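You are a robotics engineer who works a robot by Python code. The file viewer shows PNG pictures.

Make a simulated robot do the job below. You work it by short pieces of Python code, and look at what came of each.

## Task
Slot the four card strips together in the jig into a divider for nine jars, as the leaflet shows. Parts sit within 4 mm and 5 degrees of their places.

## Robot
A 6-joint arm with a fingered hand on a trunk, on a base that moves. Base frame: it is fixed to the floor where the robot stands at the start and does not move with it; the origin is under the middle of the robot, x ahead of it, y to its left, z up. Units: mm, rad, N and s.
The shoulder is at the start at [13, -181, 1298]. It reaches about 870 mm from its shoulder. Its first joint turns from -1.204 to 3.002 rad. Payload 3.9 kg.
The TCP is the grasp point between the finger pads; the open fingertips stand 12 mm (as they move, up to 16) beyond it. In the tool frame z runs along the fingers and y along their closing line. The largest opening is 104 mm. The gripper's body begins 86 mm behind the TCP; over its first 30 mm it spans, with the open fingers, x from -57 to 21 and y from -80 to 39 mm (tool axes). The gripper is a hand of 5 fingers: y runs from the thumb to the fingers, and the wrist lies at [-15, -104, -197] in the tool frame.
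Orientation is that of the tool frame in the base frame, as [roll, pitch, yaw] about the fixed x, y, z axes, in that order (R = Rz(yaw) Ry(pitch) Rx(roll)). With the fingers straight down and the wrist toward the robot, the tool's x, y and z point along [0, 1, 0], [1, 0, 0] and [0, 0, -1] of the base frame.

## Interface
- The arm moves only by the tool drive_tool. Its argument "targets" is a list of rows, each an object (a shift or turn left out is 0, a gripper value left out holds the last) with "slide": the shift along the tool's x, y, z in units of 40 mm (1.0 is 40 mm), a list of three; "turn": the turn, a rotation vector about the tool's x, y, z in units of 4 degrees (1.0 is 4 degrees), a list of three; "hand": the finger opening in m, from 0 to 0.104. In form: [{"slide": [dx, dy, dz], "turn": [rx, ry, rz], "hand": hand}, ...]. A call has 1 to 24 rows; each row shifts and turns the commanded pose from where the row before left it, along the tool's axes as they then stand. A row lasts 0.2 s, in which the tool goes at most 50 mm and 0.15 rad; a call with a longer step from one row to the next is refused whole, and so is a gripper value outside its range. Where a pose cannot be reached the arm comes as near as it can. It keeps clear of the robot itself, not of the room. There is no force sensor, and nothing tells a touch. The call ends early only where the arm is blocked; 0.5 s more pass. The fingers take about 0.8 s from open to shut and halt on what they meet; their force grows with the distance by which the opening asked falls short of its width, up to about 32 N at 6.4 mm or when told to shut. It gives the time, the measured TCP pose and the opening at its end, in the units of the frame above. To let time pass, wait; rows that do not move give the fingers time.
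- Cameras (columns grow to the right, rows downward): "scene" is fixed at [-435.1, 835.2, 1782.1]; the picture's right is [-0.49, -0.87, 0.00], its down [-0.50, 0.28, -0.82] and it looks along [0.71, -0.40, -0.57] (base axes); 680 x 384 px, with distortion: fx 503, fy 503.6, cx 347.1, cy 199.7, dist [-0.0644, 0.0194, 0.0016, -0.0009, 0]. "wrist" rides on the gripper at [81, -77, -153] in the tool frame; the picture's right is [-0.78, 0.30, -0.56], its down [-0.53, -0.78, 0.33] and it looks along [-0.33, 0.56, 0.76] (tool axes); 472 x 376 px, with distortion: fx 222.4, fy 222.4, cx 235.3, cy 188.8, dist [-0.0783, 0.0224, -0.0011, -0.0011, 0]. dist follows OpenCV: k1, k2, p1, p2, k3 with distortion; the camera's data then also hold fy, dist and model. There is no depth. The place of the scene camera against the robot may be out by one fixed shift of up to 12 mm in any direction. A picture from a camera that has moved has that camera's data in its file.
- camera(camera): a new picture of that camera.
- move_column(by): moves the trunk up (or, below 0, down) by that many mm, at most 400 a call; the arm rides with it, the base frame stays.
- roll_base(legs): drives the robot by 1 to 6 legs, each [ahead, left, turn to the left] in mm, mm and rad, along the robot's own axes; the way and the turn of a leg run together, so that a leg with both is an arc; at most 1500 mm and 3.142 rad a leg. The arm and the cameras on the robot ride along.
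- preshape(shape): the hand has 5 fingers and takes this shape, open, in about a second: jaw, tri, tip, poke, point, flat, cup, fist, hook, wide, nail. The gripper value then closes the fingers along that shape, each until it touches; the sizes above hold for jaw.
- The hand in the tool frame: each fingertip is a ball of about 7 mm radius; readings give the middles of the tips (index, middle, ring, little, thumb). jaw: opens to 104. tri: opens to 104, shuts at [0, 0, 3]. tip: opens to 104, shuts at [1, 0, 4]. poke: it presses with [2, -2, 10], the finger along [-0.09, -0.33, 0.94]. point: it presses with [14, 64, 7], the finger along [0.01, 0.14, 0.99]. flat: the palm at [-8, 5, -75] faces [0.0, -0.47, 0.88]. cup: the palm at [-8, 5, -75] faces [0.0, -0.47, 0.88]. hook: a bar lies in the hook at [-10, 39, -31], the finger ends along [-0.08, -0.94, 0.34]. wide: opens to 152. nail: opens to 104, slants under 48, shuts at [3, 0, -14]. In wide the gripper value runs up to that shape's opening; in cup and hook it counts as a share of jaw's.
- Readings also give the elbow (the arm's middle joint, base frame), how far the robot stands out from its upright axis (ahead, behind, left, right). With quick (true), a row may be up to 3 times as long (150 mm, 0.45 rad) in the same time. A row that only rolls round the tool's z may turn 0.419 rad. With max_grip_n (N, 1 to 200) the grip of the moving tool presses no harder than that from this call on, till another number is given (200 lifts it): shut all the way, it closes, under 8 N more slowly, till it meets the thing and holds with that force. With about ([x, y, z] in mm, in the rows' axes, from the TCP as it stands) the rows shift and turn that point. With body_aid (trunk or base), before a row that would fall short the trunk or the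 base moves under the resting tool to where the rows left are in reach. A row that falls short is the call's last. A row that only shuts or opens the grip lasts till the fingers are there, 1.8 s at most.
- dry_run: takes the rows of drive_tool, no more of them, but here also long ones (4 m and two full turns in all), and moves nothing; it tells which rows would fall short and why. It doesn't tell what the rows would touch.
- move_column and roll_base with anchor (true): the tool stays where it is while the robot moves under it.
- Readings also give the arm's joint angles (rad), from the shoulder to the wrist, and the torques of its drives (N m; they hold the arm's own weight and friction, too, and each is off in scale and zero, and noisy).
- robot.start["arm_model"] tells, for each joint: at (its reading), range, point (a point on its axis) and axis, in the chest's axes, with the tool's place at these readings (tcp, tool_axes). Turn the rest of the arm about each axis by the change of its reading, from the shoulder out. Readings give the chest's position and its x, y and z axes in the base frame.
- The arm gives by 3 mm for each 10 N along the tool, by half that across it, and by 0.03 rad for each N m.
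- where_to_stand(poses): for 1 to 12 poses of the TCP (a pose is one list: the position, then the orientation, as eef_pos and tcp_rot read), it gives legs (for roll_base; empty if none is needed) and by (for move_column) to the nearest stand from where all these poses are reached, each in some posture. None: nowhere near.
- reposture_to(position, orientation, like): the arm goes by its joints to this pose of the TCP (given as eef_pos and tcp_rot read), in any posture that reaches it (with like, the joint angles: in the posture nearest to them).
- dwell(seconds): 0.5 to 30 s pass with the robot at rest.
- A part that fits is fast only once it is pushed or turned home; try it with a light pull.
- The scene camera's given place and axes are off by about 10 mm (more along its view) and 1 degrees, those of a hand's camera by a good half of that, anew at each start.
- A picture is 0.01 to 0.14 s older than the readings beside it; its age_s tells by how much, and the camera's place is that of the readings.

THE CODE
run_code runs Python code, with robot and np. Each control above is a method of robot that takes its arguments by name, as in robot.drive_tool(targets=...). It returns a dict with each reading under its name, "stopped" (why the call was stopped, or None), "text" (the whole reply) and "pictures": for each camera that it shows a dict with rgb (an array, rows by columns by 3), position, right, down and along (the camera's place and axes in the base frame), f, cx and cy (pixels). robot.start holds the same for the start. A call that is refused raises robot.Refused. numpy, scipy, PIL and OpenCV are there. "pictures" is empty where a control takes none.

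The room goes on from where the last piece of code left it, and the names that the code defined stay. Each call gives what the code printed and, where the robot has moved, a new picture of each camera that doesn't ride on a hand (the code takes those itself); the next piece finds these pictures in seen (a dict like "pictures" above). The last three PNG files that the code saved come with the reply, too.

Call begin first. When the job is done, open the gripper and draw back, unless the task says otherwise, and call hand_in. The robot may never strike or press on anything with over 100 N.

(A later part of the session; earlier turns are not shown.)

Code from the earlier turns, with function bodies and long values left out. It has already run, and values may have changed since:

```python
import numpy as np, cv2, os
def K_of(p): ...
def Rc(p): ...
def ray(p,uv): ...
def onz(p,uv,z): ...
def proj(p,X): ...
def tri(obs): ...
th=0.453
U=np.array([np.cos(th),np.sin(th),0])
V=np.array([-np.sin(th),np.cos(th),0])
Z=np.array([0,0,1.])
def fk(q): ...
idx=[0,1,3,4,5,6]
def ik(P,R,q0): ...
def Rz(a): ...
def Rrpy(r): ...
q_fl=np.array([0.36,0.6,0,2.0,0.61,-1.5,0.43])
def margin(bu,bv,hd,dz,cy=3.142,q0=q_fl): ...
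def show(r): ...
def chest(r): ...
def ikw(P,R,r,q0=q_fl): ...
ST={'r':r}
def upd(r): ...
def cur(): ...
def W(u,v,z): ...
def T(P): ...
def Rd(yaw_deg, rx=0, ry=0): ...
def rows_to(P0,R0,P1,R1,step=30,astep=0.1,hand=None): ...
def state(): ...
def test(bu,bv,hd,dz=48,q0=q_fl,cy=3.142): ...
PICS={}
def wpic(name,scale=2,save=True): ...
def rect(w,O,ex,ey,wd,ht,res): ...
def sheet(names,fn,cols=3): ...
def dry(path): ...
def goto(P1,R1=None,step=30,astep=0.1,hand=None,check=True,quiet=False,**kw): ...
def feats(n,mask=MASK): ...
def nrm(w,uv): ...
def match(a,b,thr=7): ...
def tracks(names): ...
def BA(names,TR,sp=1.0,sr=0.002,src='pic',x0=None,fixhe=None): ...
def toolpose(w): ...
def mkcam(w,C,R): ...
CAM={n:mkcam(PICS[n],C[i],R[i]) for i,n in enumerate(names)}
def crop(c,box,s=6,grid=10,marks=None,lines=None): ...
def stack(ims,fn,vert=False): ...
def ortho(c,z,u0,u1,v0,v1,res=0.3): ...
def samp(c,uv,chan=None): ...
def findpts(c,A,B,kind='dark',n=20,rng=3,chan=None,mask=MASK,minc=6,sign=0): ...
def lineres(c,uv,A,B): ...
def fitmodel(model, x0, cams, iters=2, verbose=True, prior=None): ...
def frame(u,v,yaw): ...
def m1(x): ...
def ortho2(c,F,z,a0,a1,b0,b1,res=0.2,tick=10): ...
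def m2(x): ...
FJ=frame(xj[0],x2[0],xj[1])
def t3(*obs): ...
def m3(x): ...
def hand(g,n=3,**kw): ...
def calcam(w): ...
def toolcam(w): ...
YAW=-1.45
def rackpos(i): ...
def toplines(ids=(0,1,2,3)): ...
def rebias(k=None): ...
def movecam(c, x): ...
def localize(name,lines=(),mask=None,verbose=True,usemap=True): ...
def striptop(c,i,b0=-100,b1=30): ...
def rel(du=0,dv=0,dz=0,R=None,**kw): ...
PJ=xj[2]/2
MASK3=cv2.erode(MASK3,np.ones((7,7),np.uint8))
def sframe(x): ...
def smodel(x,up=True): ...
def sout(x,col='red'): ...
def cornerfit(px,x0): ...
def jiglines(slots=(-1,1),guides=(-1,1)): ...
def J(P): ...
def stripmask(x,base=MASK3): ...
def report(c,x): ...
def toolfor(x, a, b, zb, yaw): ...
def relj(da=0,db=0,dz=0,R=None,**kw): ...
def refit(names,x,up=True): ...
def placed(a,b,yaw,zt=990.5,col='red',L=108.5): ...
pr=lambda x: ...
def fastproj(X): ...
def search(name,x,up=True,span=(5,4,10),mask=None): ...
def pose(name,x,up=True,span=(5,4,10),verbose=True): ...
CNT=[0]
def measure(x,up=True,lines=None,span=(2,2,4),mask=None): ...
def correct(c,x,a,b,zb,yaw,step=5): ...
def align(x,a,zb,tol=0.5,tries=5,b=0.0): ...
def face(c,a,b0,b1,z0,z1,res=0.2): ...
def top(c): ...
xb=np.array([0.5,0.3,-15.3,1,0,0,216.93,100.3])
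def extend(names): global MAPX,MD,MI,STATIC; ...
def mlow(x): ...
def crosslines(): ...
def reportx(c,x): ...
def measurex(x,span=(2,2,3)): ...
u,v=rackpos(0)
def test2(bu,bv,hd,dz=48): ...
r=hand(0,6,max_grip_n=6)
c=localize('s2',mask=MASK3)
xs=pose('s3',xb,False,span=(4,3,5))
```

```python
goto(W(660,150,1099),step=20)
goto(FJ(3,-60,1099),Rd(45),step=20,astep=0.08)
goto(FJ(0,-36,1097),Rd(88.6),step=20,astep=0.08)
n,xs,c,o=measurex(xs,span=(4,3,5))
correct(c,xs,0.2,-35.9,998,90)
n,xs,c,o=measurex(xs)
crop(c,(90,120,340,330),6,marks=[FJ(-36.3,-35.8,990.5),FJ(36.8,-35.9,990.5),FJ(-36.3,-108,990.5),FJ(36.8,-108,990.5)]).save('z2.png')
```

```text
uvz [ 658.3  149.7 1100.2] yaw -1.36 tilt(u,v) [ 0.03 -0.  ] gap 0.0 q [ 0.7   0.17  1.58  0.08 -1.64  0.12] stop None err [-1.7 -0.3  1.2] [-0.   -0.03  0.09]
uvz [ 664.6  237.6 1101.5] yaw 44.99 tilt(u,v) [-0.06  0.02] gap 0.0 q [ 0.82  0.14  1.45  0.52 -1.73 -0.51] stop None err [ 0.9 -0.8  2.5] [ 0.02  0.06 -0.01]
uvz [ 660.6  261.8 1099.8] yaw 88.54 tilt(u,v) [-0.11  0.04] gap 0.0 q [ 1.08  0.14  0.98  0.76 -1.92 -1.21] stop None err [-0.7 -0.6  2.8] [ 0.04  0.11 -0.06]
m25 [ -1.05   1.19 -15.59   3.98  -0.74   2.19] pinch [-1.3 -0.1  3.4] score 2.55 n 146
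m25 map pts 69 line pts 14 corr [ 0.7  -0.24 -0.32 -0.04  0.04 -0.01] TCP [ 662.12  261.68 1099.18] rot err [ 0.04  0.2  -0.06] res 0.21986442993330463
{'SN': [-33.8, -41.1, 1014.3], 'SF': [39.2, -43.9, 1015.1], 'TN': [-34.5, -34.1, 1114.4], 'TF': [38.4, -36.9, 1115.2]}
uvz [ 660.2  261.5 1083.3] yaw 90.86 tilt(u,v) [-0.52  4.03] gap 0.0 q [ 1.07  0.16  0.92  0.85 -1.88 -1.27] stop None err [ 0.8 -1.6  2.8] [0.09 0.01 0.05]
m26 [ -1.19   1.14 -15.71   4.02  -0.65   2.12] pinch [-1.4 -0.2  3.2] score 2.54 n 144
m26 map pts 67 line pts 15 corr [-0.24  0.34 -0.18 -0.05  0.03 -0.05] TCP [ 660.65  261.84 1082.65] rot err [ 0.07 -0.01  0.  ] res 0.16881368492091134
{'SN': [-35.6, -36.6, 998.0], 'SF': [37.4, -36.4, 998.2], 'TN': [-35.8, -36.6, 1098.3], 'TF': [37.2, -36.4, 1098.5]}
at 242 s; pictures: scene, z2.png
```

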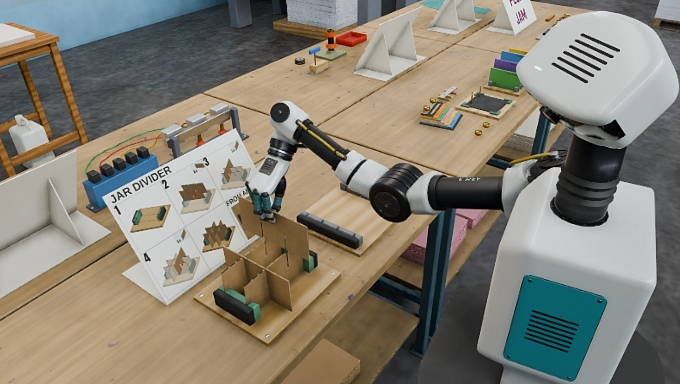

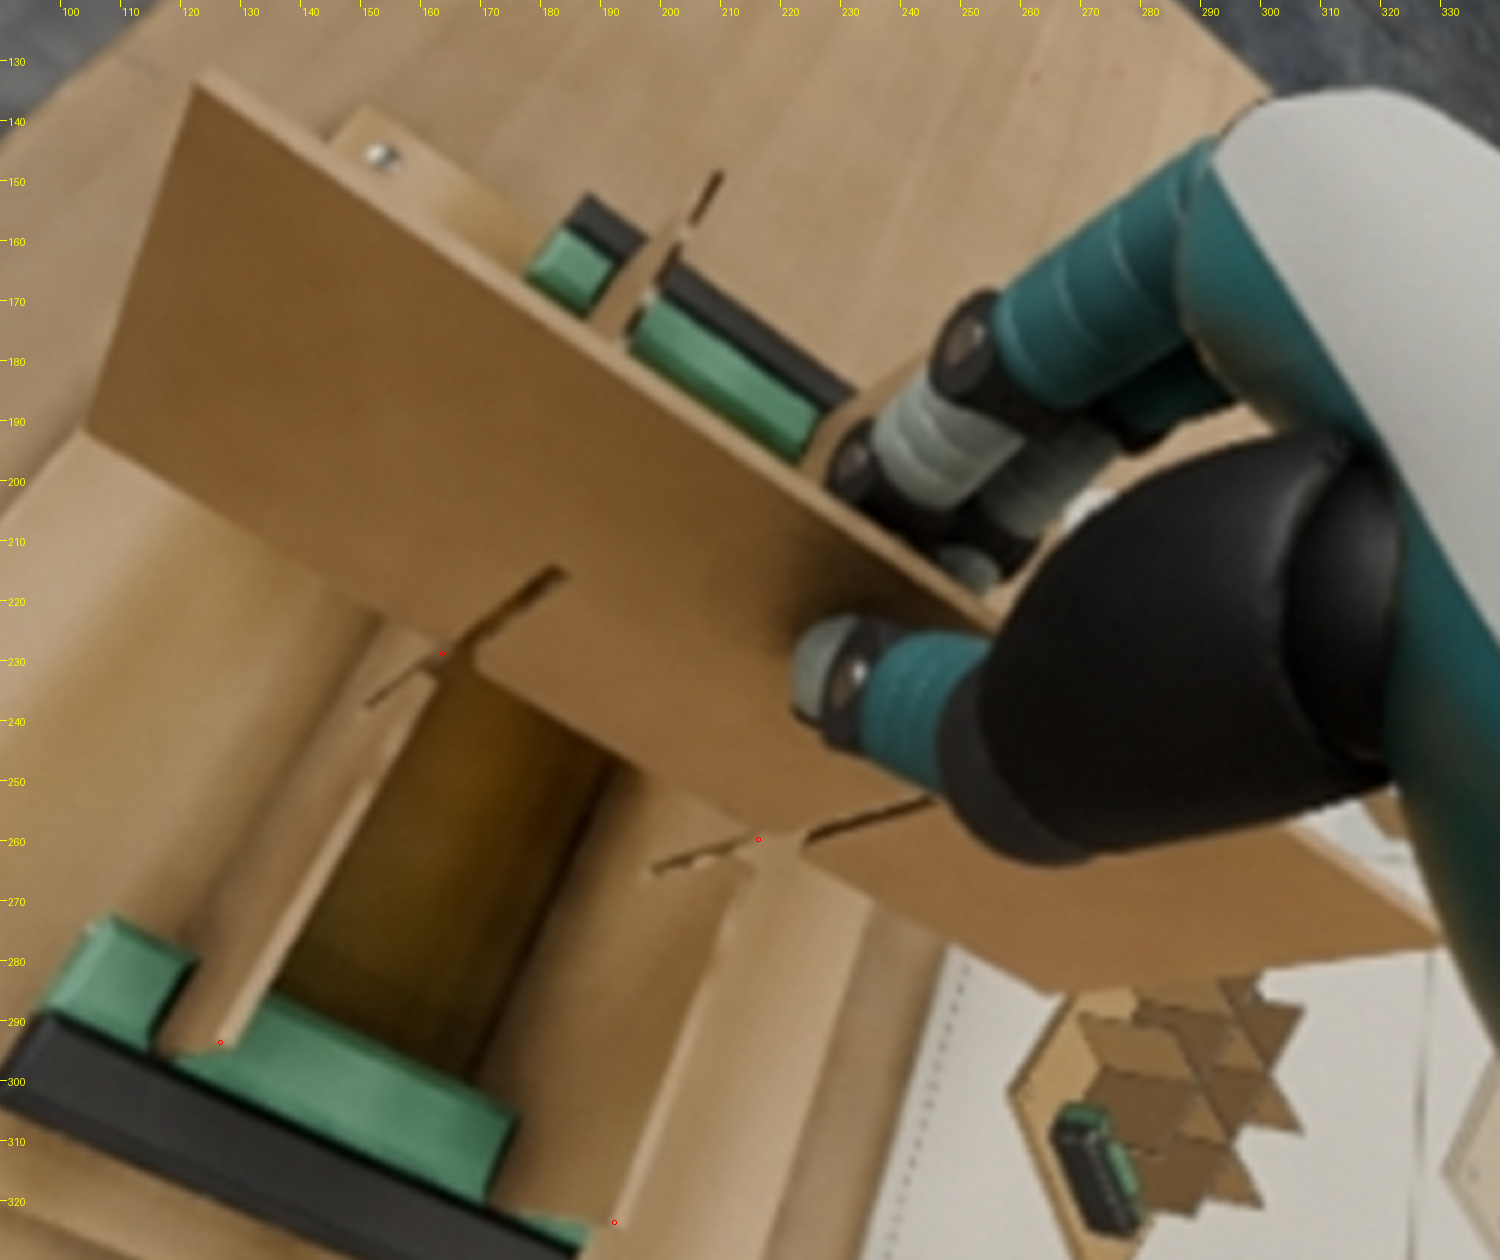

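```python
print(dry([(ST['cmd'][0]-Z*112,ST['cmd'][1])]))
relj(-0.6,0.6,-3,step=3);n,xs,c,o=measurex(xs)
ea=(o['SN'][0]+o['SF'][0])/2-0.2;eb=[o['SN'][1]+35.8,o['SF'][1]+35.9]
print(ea,eb)
if abs(ea)<0.8 and max(np.abs(eb))<1.0:
    relj(0,0,-16,step=2);n,xs,c,o=measurex(xs)
crop(c,(90,120,340,330),6).save('z2.png')
```

```text
None
uvz [ 658.8  262.7 1078.3] yaw 90.92 tilt(u,v) [-0.47  4.26] gap 0.0 q [ 1.06  0.16  0.93  0.85 -1.88 -1.27] stop None err [-0.  -1.   0.8] [ 0.32 -0.04  0.11]
m27 [ -1.89  -0.85 -13.96   2.55  -0.23   1.91] pinch [-1.9 -1.7  5. ] score 2.53 n 124
m27 map pts 77 line pts 15 corr [-0.01 -0.36  0.68 -0.07  0.01 -0.1 ] TCP [ 659.41  262.66 1079.64] rot err [ 0.18 -0.1  -0.02] res 0.21061051521089721
{'SN': [-36.8, -35.0, 993.4], 'SF': [36.3, -34.6, 993.1], 'TN': [-36.4, -37.8, 1093.6], 'TF': [36.7, -37.4, 1093.4]}
-0.4425907509224281 [np.float64(0.7831754001897693), np.float64(1.28286165001429)]
at 242 s; pictures: scene, z2.png
```

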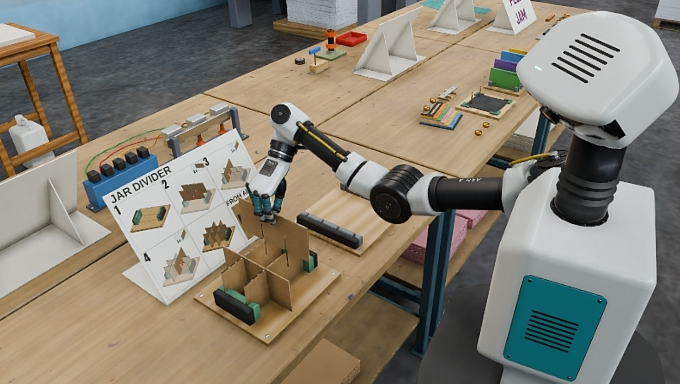

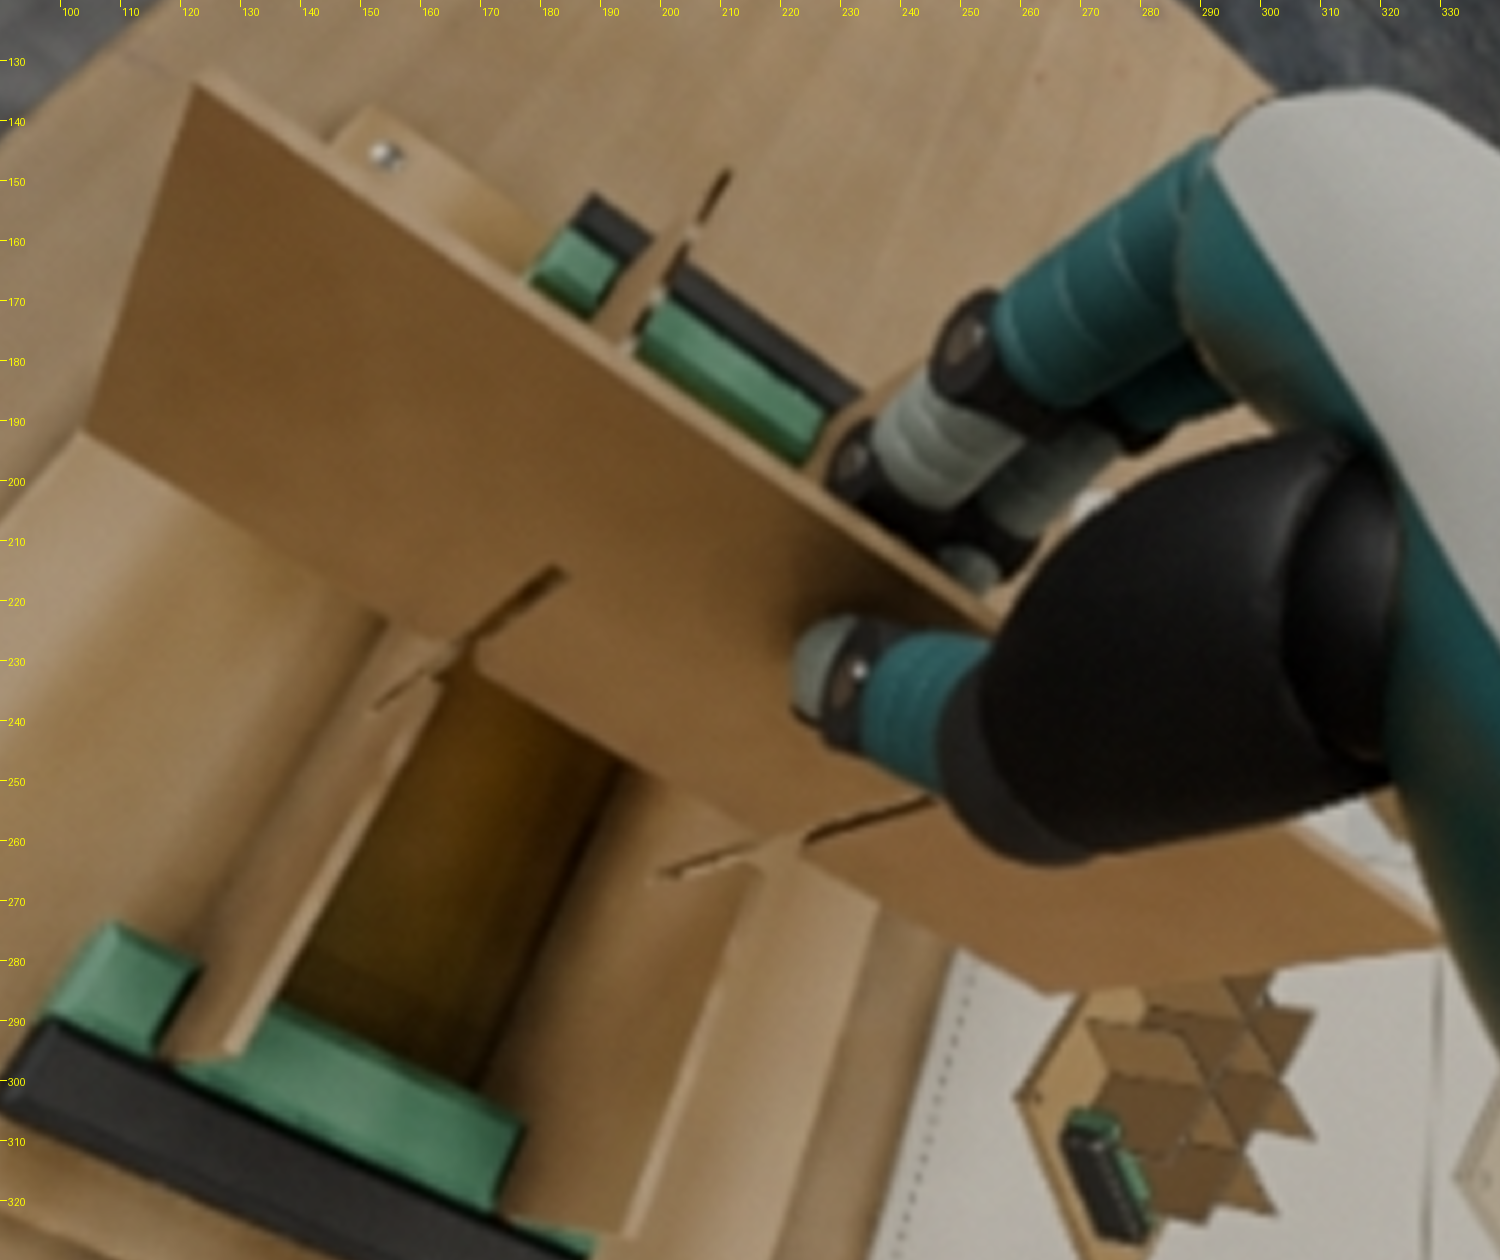

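```python
xs=np.array([-1.19,1.14,-15.71,4.02,-0.65,2.12,216.93,100.3])
def trackx(x):
    CNT[0]+=1;n='m%d'%CNT[0];wpic(n,save=False);p0=x.copy()
    def pr(y):
        pv=sframe(y)(0,0,19);return np.r_[(y-p0)[3:]/np.array([3,3,3,0.02,0.02]),(pv[1]+0.1)/0.3,(pv[2]-3.3)/1.0]
    x=fitmodel(lambda y:smodel(y,False),x,[toolcam(PICS[n])],iters=2,prior=pr)
    c=localize(n,crosslines(),stripmask(x));o=reportx(c,x);return n,x,c,o
n,xs,c,o=trackx(xs)
ea=(o['SN'][0]+o['SF'][0])/2-0.2;eb=[o['SN'][1]+35.8,o['SF'][1]+35.9];print(ea,eb)
if abs(ea)<0.8 and max(np.abs(eb))<1.0:
    relj(0.2,0,-16,step=2);n,xs,c,o=trackx(xs)
    if o['SN'][2]<981 and abs(o['SN'][2]-o['SF'][2])<1.5:
        relj(0,0,-29,step=3);n,xs,c,o=trackx(xs)
crop(c,(90,120,340,330),6).save('z2.png')
```

```text
x [ -1.13   1.19 -15.64   4.03  -0.7    2.14 216.93 100.3 ] n 149 med 0.1 sd [0.12 0.09 0.15 0.05 0.09 0.05 0.01 0.01]
m28 map pts 83 line pts 15 corr [-0.04 -0.43  0.69 -0.04 -0.   -0.07] TCP [ 659.38  262.58 1079.65] rot err [ 0.21 -0.12  0.01] res 0.1885530150517598
{'SN': [-36.7, -35.6, 994.8], 'SF': [36.3, -35.5, 995.2], 'TN': [-37.2, -35.8, 1095.1], 'TF': [35.8, -35.7, 1095.5]}
-0.40426059500852035 [np.float64(0.1910232163574861), np.float64(0.4235695918217317)]
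uvz [ 658.6  262.7 1061.5] yaw 90.92 tilt(u,v) [-0.47  4.26] gap 0.0 q [ 1.04  0.16  0.91  0.84 -1.85 -1.3 ] stop None err [-0.5 -1.1  0. ] [ 0.32 -0.04  0.11]
x [ -0.86   1.5  -15.41   4.84  -0.79   0.87 216.93 100.3 ] n 154 med 0.08 sd [0.11 0.08 0.15 0.05 0.08 0.05 0.01 0.01]
m29 map pts 69 line pts 15 corr [-0.41 -0.11  0.41 -0.1   0.02 -0.06] TCP [ 659.2   262.33 1062.77] rot err [ 0.23 -0.09 -0.01] res 0.2030860687394557
{'SN': [-36.9, -37.7, 977.7], 'SF': [36.1, -36.0, 978.2], 'TN': [-37.7, -36.6, 1078.0], 'TF': [35.3, -34.9, 1078.5]}
uvz [ 659.3  263.  1033.9] yaw 90.92 tilt(u,v) [-0.47  4.26] gap 0.0 q [ 1.03  0.15  0.83  0.82 -1.79 -1.36] stop None err [ 0.2 -0.8  1.4] [ 0.32 -0.04  0.11]
x [ -1.2    1.61 -15.48   5.52  -0.52   1.6  216.93 100.3 ] n 153 med 0.09 sd [0.13 0.13 0.2  0.06 0.09 0.05 0.01 0.01]
m30 map pts 54 line pts 15 corr [-0.25  0.49  0.07 -0.07  0.06 -0.04] TCP [ 659.94  263.14 1034.48] rot err [ 0.22 -0.08  0.01] res 0.13829631887054594
{'SN': [-36.4, -37.5, 949.7], 'SF': [36.7, -36.7, 949.8], 'TN': [-36.6, -35.2, 1050.0], 'TF': [36.4, -34.4, 1050.1]}
at 247 s; pictures: scene, z2.png
```

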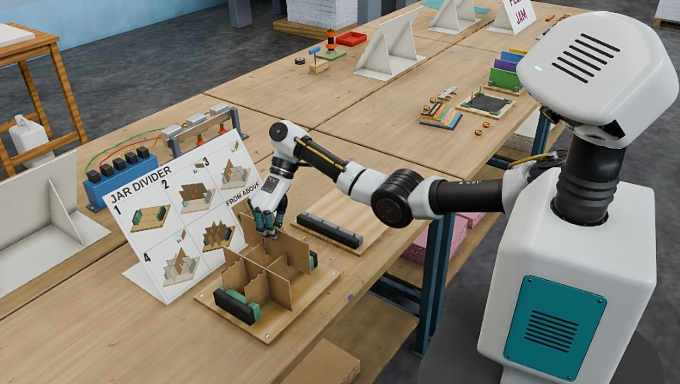

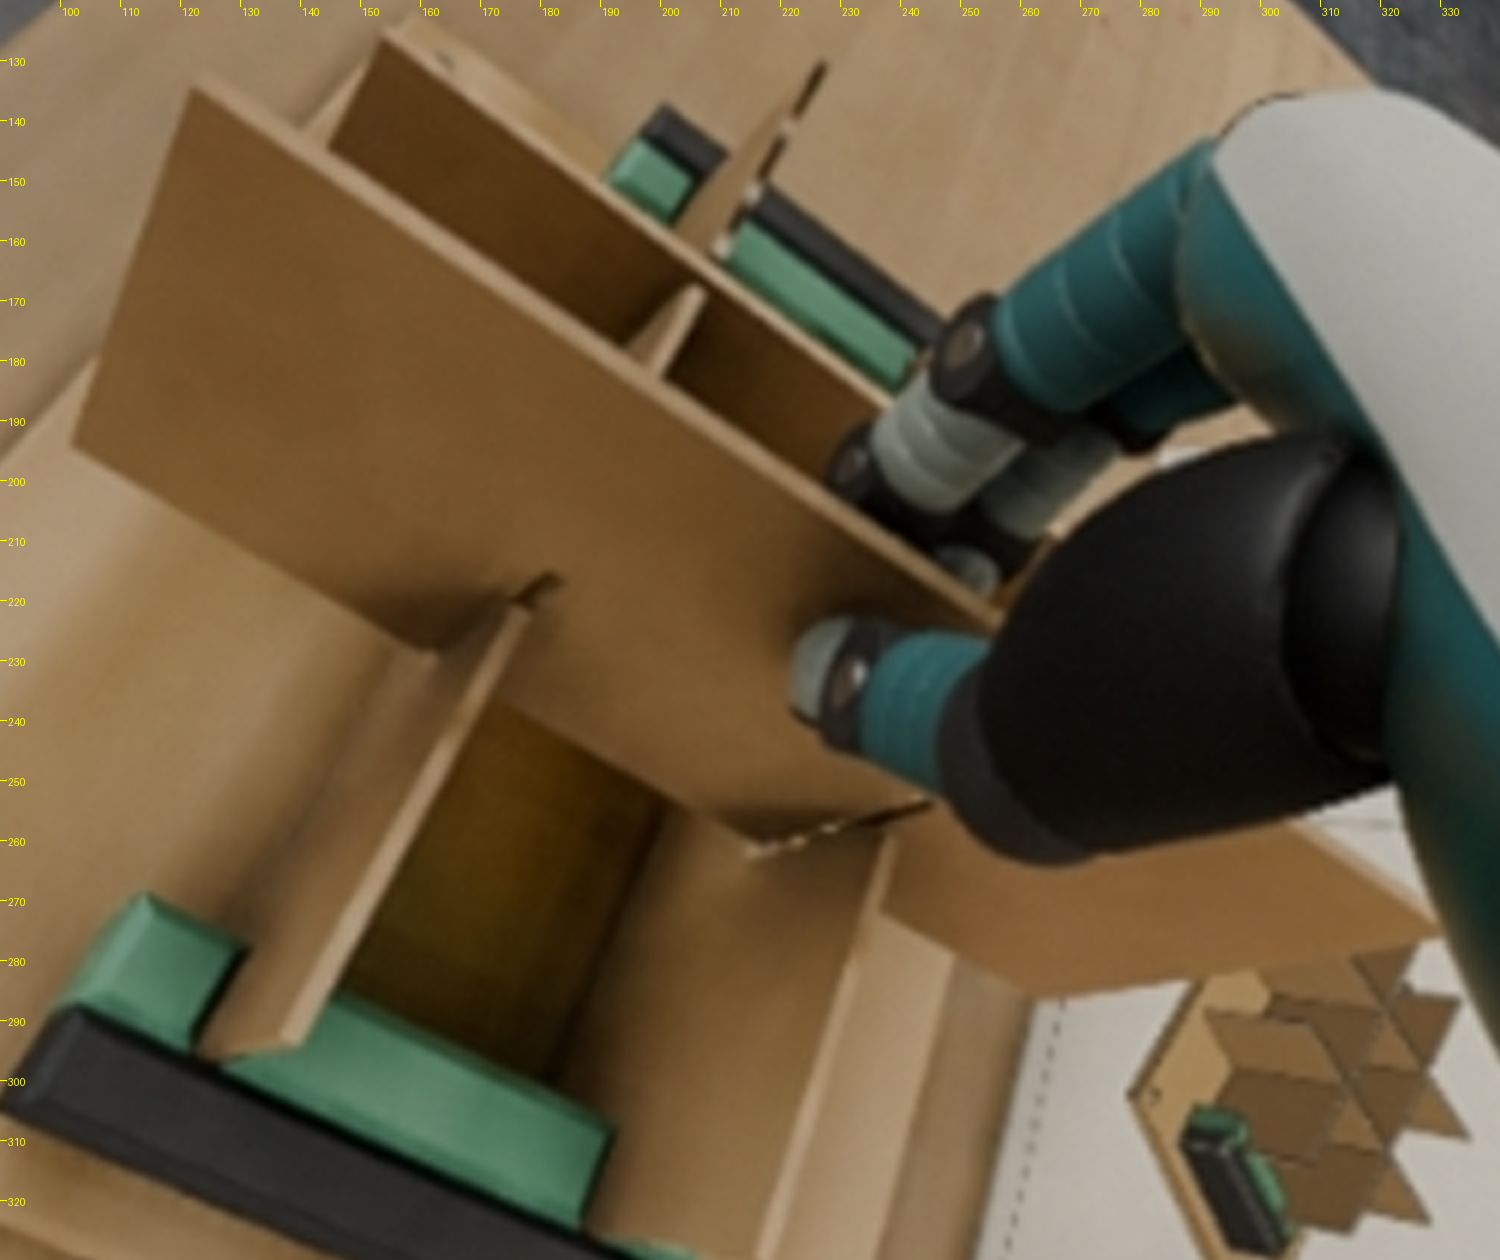

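```python
correct(c,xs,0.1,-35.9,948,90);n,xs,c,o=trackx(xs)
ea=(o['SN'][0]+o['SF'][0])/2-0.1;eb=[(o['SN'][1]+o['TN'][1])/2+35.8,(o['SF'][1]+o['TF'][1])/2+35.9];print(ea,eb)
if abs(ea)<0.9 and max(np.abs(eb))<0.9:
    relj(-ea*0.7,-np.mean(eb)*0.7,-18,step=2);n,xs,c,o=trackx(xs);print(ST['r']['joint torques'])
crop(c,(90,120,340,330),6).save('z2.png')
```

```text
uvz [ 658.   261.6 1032. ] yaw 90.27 tilt(u,v) [-0.6   5.29] gap 0.0 q [ 1.03  0.16  0.83  0.85 -1.78 -1.36] stop None err [-1.3 -1.4  1.2] [-0.    0.04  0.12]
x [ -1.22   1.53 -15.37   5.15  -0.44   1.5  216.93 100.3 ] n 156 med 0.1 sd [0.12 0.11 0.19 0.06 0.08 0.05 0.01 0.01]
m31 map pts 58 line pts 15 corr [-0.11  0.02  0.02  0.02  0.08  0.01] TCP [ 659.72  262.1  1032.2 ] rot err [-0.01  0.12  0.15] res 0.19703620645547348
{'SN': [-37.2, -36.1, 947.5], 'SF': [35.8, -35.8, 947.2], 'TN': [-36.7, -36.4, 1047.8], 'TF': [36.3, -36.0, 1047.5]}
-0.7909510340596014 [np.float64(-0.4431332845181686), np.float64(-0.029991035194136373)]
uvz [ 660.1  260.9 1014.5] yaw 90.38 tilt(u,v) [-0.61  5.18] gap 0.0 q [ 1.03  0.16  0.77  0.84 -1.74 -1.41] stop None err [ 0.3 -2.2  1.7] [-0.12  0.04  0.24]
x [ -1.22   1.46 -15.39   4.89  -0.4    1.5  216.93 100.3 ] n 150 med 0.11 sd [0.11 0.1  0.17 0.05 0.08 0.05 0.01 0.01]
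m32 map pts 47 line pts 15 corr [-0.61  0.59  0.47  0.02  0.06 -0.05] TCP [ 660.06  261.68 1015.5 ] rot err [-0.05  0.1   0.13] res 0.18286869205013762
{'SN': [-36.9, -36.2, 930.8], 'SF': [36.1, -35.9, 930.5], 'TN': [-36.4, -36.8, 1031.1], 'TF': [36.7, -36.5, 1030.8]}
[26.41, 1.49, 0.27, 6.96, 0.17, 0.21, 0.04]
at 250 s; pictures: scene, z2.png
```

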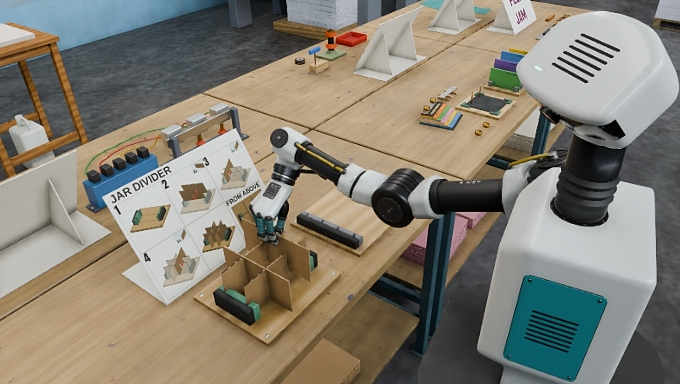

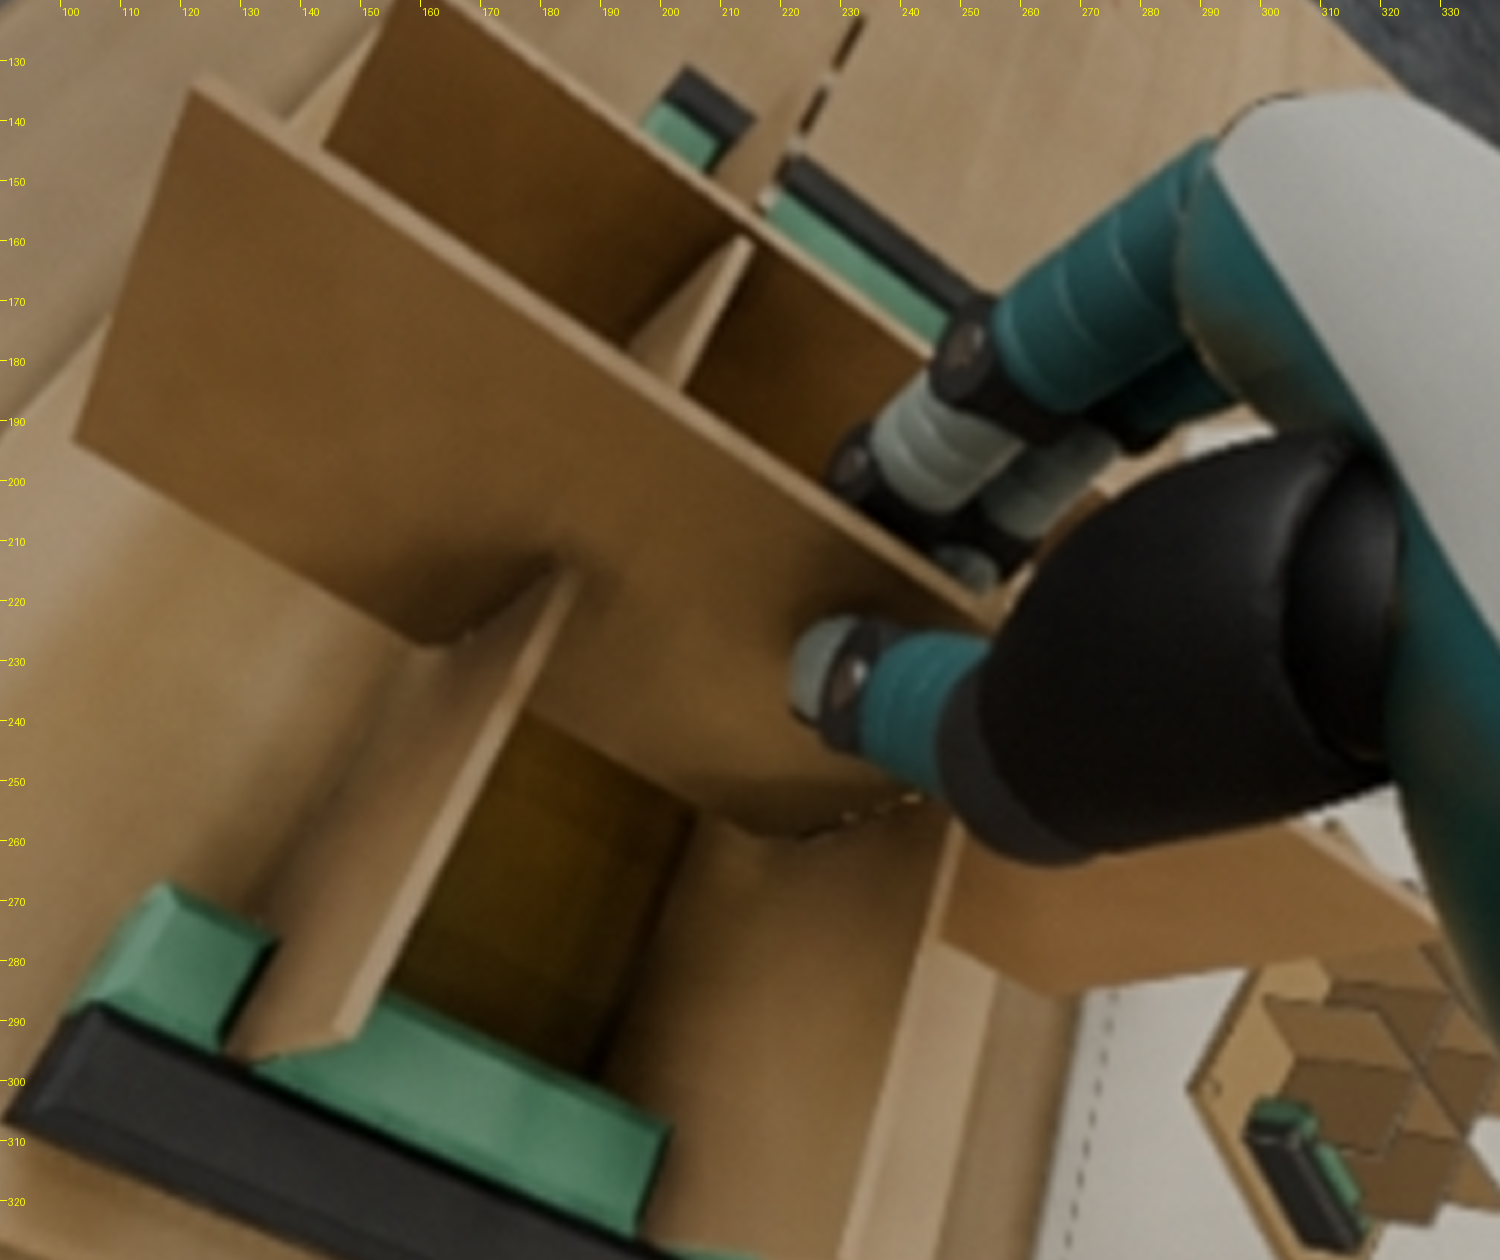

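```python
relj(0,0.6,-20,step=3);n,x_,c,o=trackx(xs);print(ST['r']['joint torques'])
if abs(x_[2]+15.4)<1.5:
    relj(0,0,-15,step=2.5);n,x_,c,o=trackx(xs);print(ST['r']['joint torques'])
    if abs(x_[2]+15.4)<1.5:
        relj(0,0,-(c['TP'][2]-975.0),step=2);n,x_,c,o=trackx(xs);print(ST['r']['joint torques'])
crop(c,(90,120,340,330),6).save('z2.png')
```

```text
uvz [659.7 260.4 993.8] yaw 90.39 tilt(u,v) [-0.55  5.18] gap 0.0 q [ 1.03  0.15  0.69  0.82 -1.69 -1.46] stop None err [-0.1 -3.3  1. ] [-0.11 -0.02  0.24]
x [ -1.08   1.6  -15.52   5.09  -0.34   1.36 216.93 100.3 ] n 140 med 0.1 sd [0.11 0.08 0.15 0.05 0.08 0.05 0.01 0.01]
m33 map pts 33 line pts 15 corr [-0.88  1.22  0.62  0.04  0.03 -0.02] TCP [659.68 262.04 994.24] rot err [-0.07  0.01  0.16] res 0.17803495029958163
{'SN': [-37.4, -36.2, 909.7], 'SF': [35.6, -35.7, 909.4], 'TN': [-36.9, -36.5, 1010.0], 'TF': [36.1, -35.9, 1009.7]}
[27.46, 0.94, -0.04, 6.98, 0.14, 0.08, 0.08]
uvz [660.6 260.8 979.4] yaw 90.27 tilt(u,v) [-0.54  5.18] gap 0.0 q [ 1.04  0.15  0.62  0.82 -1.65 -1.5 ] stop None err [ 0.8 -2.9  1.6] [-0.11 -0.02  0.12]
x [ -1.11   1.54 -15.57   4.88  -0.56   1.37 216.93 100.3 ] n 130 med 0.1 sd [0.11 0.08 0.16 0.06 0.08 0.05 0.01 0.01]
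m34 map pts 27 line pts 15 corr [-0.68  0.7  -0.3   0.05  0.05 -0.01] TCP [659.63 261.5  978.84] rot err [-0.    0.03  0.12] res 0.21398698528460514
{'SN': [-37.0, -36.3, 894.2], 'SF': [36.0, -35.9, 894.1], 'TN': [-36.9, -37.0, 994.5], 'TF': [36.1, -36.6, 994.4]}
[26.03, 1.9, -0.08, 7.31, 0.36, -0.19, 0.18]
uvz [660.4 262.3 974.8] yaw 90.39 tilt(u,v) [-0.55  5.18] gap 0.0 q [ 1.05  0.15  0.59  0.81 -1.64 -1.51] stop None err [ 0.6 -1.4  0.9] [-0.11 -0.02  0.24]
x [ -1.22   1.69 -15.84   5.31  -0.46   1.3  216.93 100.3 ] n 124 med 0.1 sd [0.12 0.09 0.19 0.08 0.08 0.06 0.01 0.01]
m35 map pts 33 line pts 15 corr [-0.64 -0.12  0.63  0.08  0.07 -0.04] TCP [659.34 262.18 975.17] rot err [0.04 0.   0.18] res 0.20609277622598365
{'SN': [-37.3, -36.3, 890.9], 'SF': [35.7, -35.7, 890.7], 'TN': [-37.1, -36.3, 991.2], 'TF': [35.9, -35.7, 991.0]}
[25.34, 0.94, -0.31, 6.89, 0.03, -0.3, 0.18]
at 255 s; pictures: scene, z2.png
```

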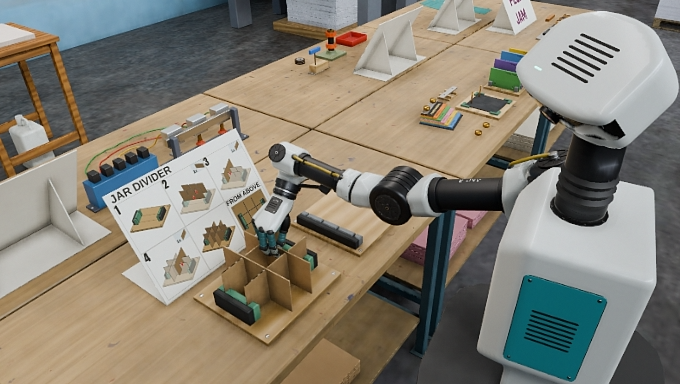

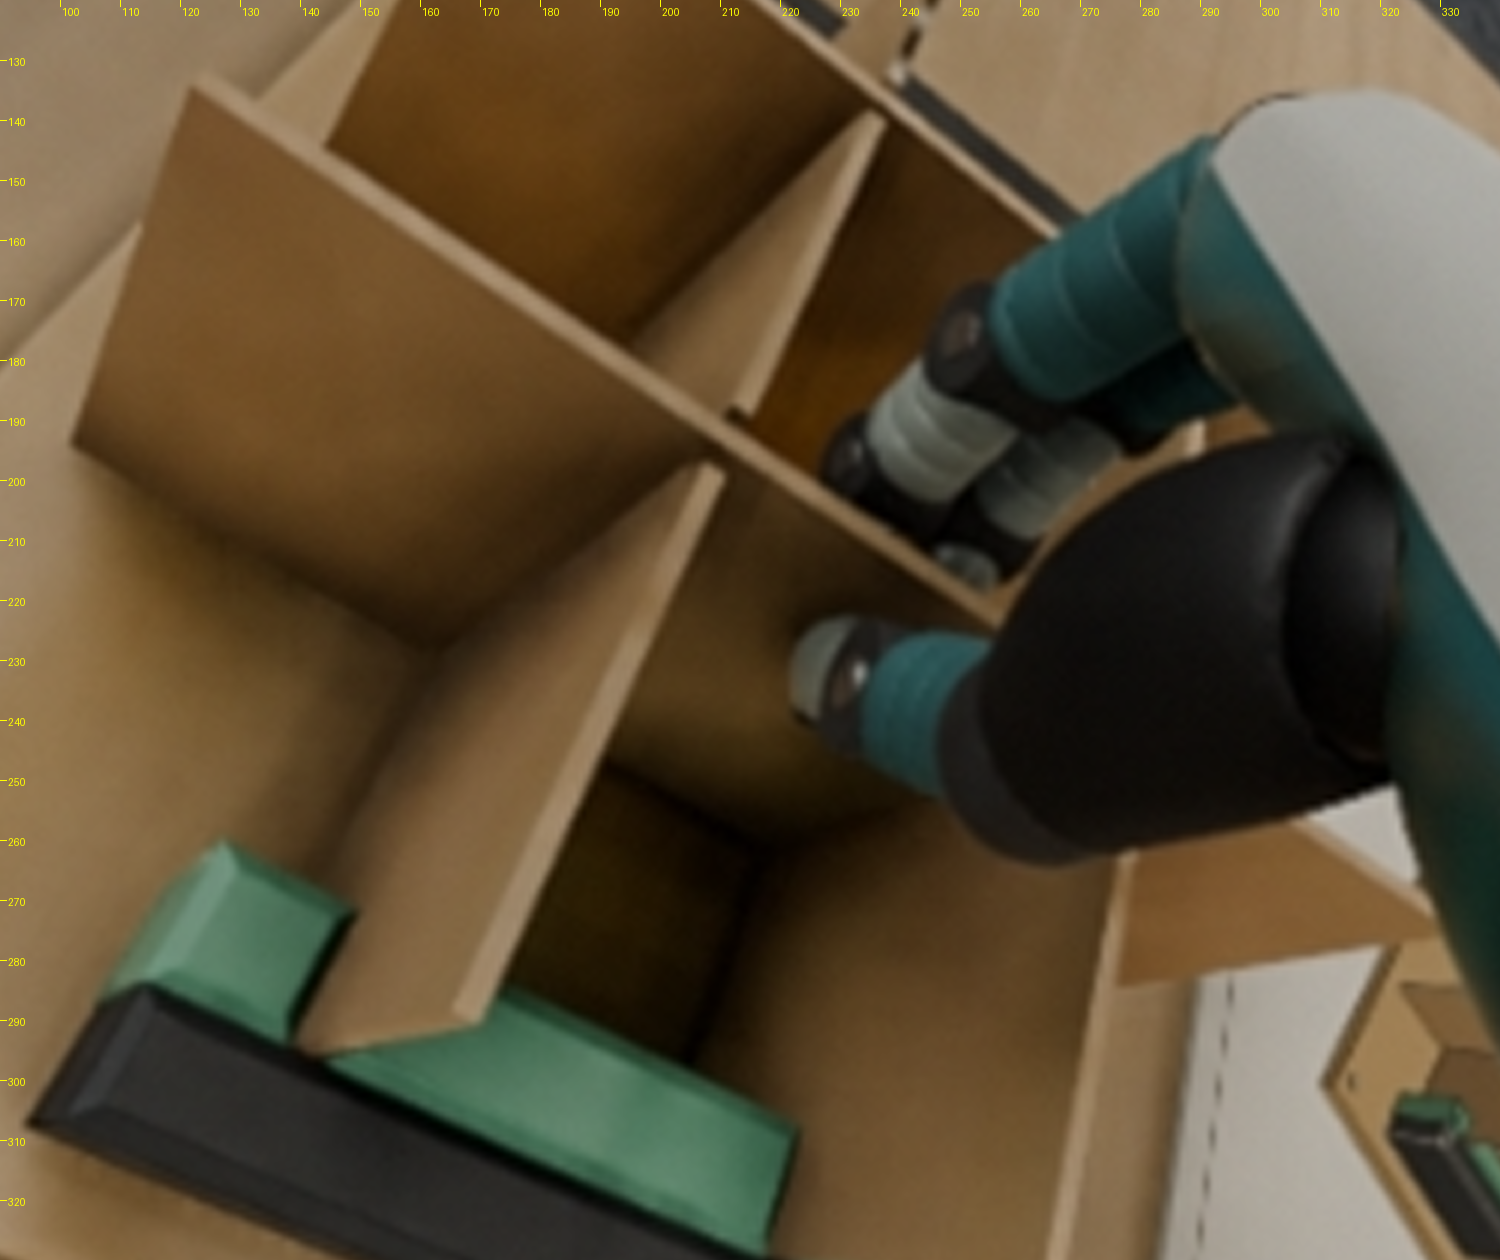

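```python
relj(0,0,-1.0,step=2)
hand(12,2);hand(28,2)
relj(0,0,55,step=10)
wpic('t0',save=False);localize('t0')
views=[('t1',FJ(30,-70,1045),Rd(65)),('t2',FJ(20,-90,1045),Rd(30)),('t3',FJ(10,-120,1060),Rd(0)),('t4',FJ(55,-110,1070),Rd(10))]
for n,P,R in views:
    r=goto(P,R)
    if r is not None: wpic(n,save=False);localize(n)
ALL=placed(PJ,0,0)+placed(-PJ,0,0)+placed(0,PJ,90)+placed(0,-PJ,90)
stack([stack([crop(CAM[n],(0,60,350,376),2,0,lines=ALL) for n in ns],None) for ns in(('t1','t2'),('t3','t4'))],'z1.png',True)
stack([ortho2(CAM[n],FJ,990.5,-125,125,-125,125,0.35) for n in('t2','t4')],'z2.png')
```

```text
uvz [660.4 262.4 974.6] yaw 90.39 tilt(u,v) [-0.55  5.18] gap 0.0 q [ 1.06  0.15  0.58  0.81 -1.63 -1.52] stop None err [ 0.6 -1.3  1.7] [-0.11 -0.02  0.24]
gap 11.5 [[9.7, 13.2, 5.2], [-9.7, 12.6, 3.6], [-24.7, -5.9, -55.8], [-37.6, -8.7, -62.4], [-0.6, -13.5, 2.8]] None
gap 26.3 [[8.8, 20.9, 3.9], [-9.0, 21.2, 4.0], [-25.8, -7.0, -55.8], [-36.2, -7.9, -62.1], [0.5, -21.4, 3.1]] None
uvz [ 658.   261.  1030.6] yaw 90.39 tilt(u,v) [-0.55  5.18] gap 26.3 q [ 1.02  0.16  0.83  0.85 -1.78 -1.36] stop None err [-1.8 -2.7  2.7] [-0.11 -0.02  0.24]
t0 map pts 71 line pts 0 corr [0.22 0.38 0.54 0.03 0.04 0.02] TCP [ 659.28  261.14 1030.54] rot err [-0.08  0.03  0.2 ] res 0.18464962616228214
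uvz [ 690.6  226.1 1044.8] yaw 64.82 tilt(u,v) [-0.04 -0.08] gap 26.3 q [ 0.96  0.18  1.    0.68 -1.64 -0.97] stop None err [ 0.1 -1.6 -0.2] [-0.08  0.04 -0.18]
t1 map pts 137 line pts 0 corr [-0.54  0.68  1.01  0.04  0.08  0.04] TCP [ 690.51  226.27 1045.69] rot err [-0.03  0.19 -0.13] res 0.1521958442544592
uvz [ 679.9  206.6 1045. ] yaw 29.81 tilt(u,v) [-0.06  0.03] gap 26.3 q [ 0.73  0.16  1.39  0.39 -1.52 -0.36] stop None err [-0.1 -1.4  0. ] [ 0.03  0.06 -0.19]
t2 map pts 206 line pts 0 corr [-0.16  0.07  0.28 -0.03  0.08  0.  ] TCP [ 679.91  206.37 1045.91] rot err [ 0.09  0.07 -0.2 ] res 0.1934077328838233
uvz [ 668.8  177.  1061.4] yaw -0.10 tilt(u,v) [-0.03  0.  ] gap 26.3 q [ 0.67  0.1   1.51  0.02 -1.54  0.1 ] stop None err [-0.4 -1.2  1.4] [ 0.    0.03 -0.1 ]
t3 map pts 205 line pts 0 corr [ 0.07  0.16 -0.43  0.03 -0.06  0.05] TCP [ 668.7   176.88 1060.9 ] rot err [ 0.05 -0.03 -0.06] res 0.18252229886373483
uvz [ 712.9  184.7 1070.6] yaw 9.98 tilt(u,v) [-0.16  0.03] gap 26.3 q [ 0.82  0.12  1.27  0.14 -1.46 -0.07] stop None err [-1.6 -2.3  0.6] [ 0.03  0.16 -0.02]
t4 map pts 180 line pts 0 corr [-0.62 -0.37 -0.26 -0.04 -0.02  0.02] TCP [ 712.76  184.8  1071.09] rot err [-0.04  0.11  0.03] res 0.21186658549654513
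at 266 s; pictures: scene, z1.png, z2.png
```

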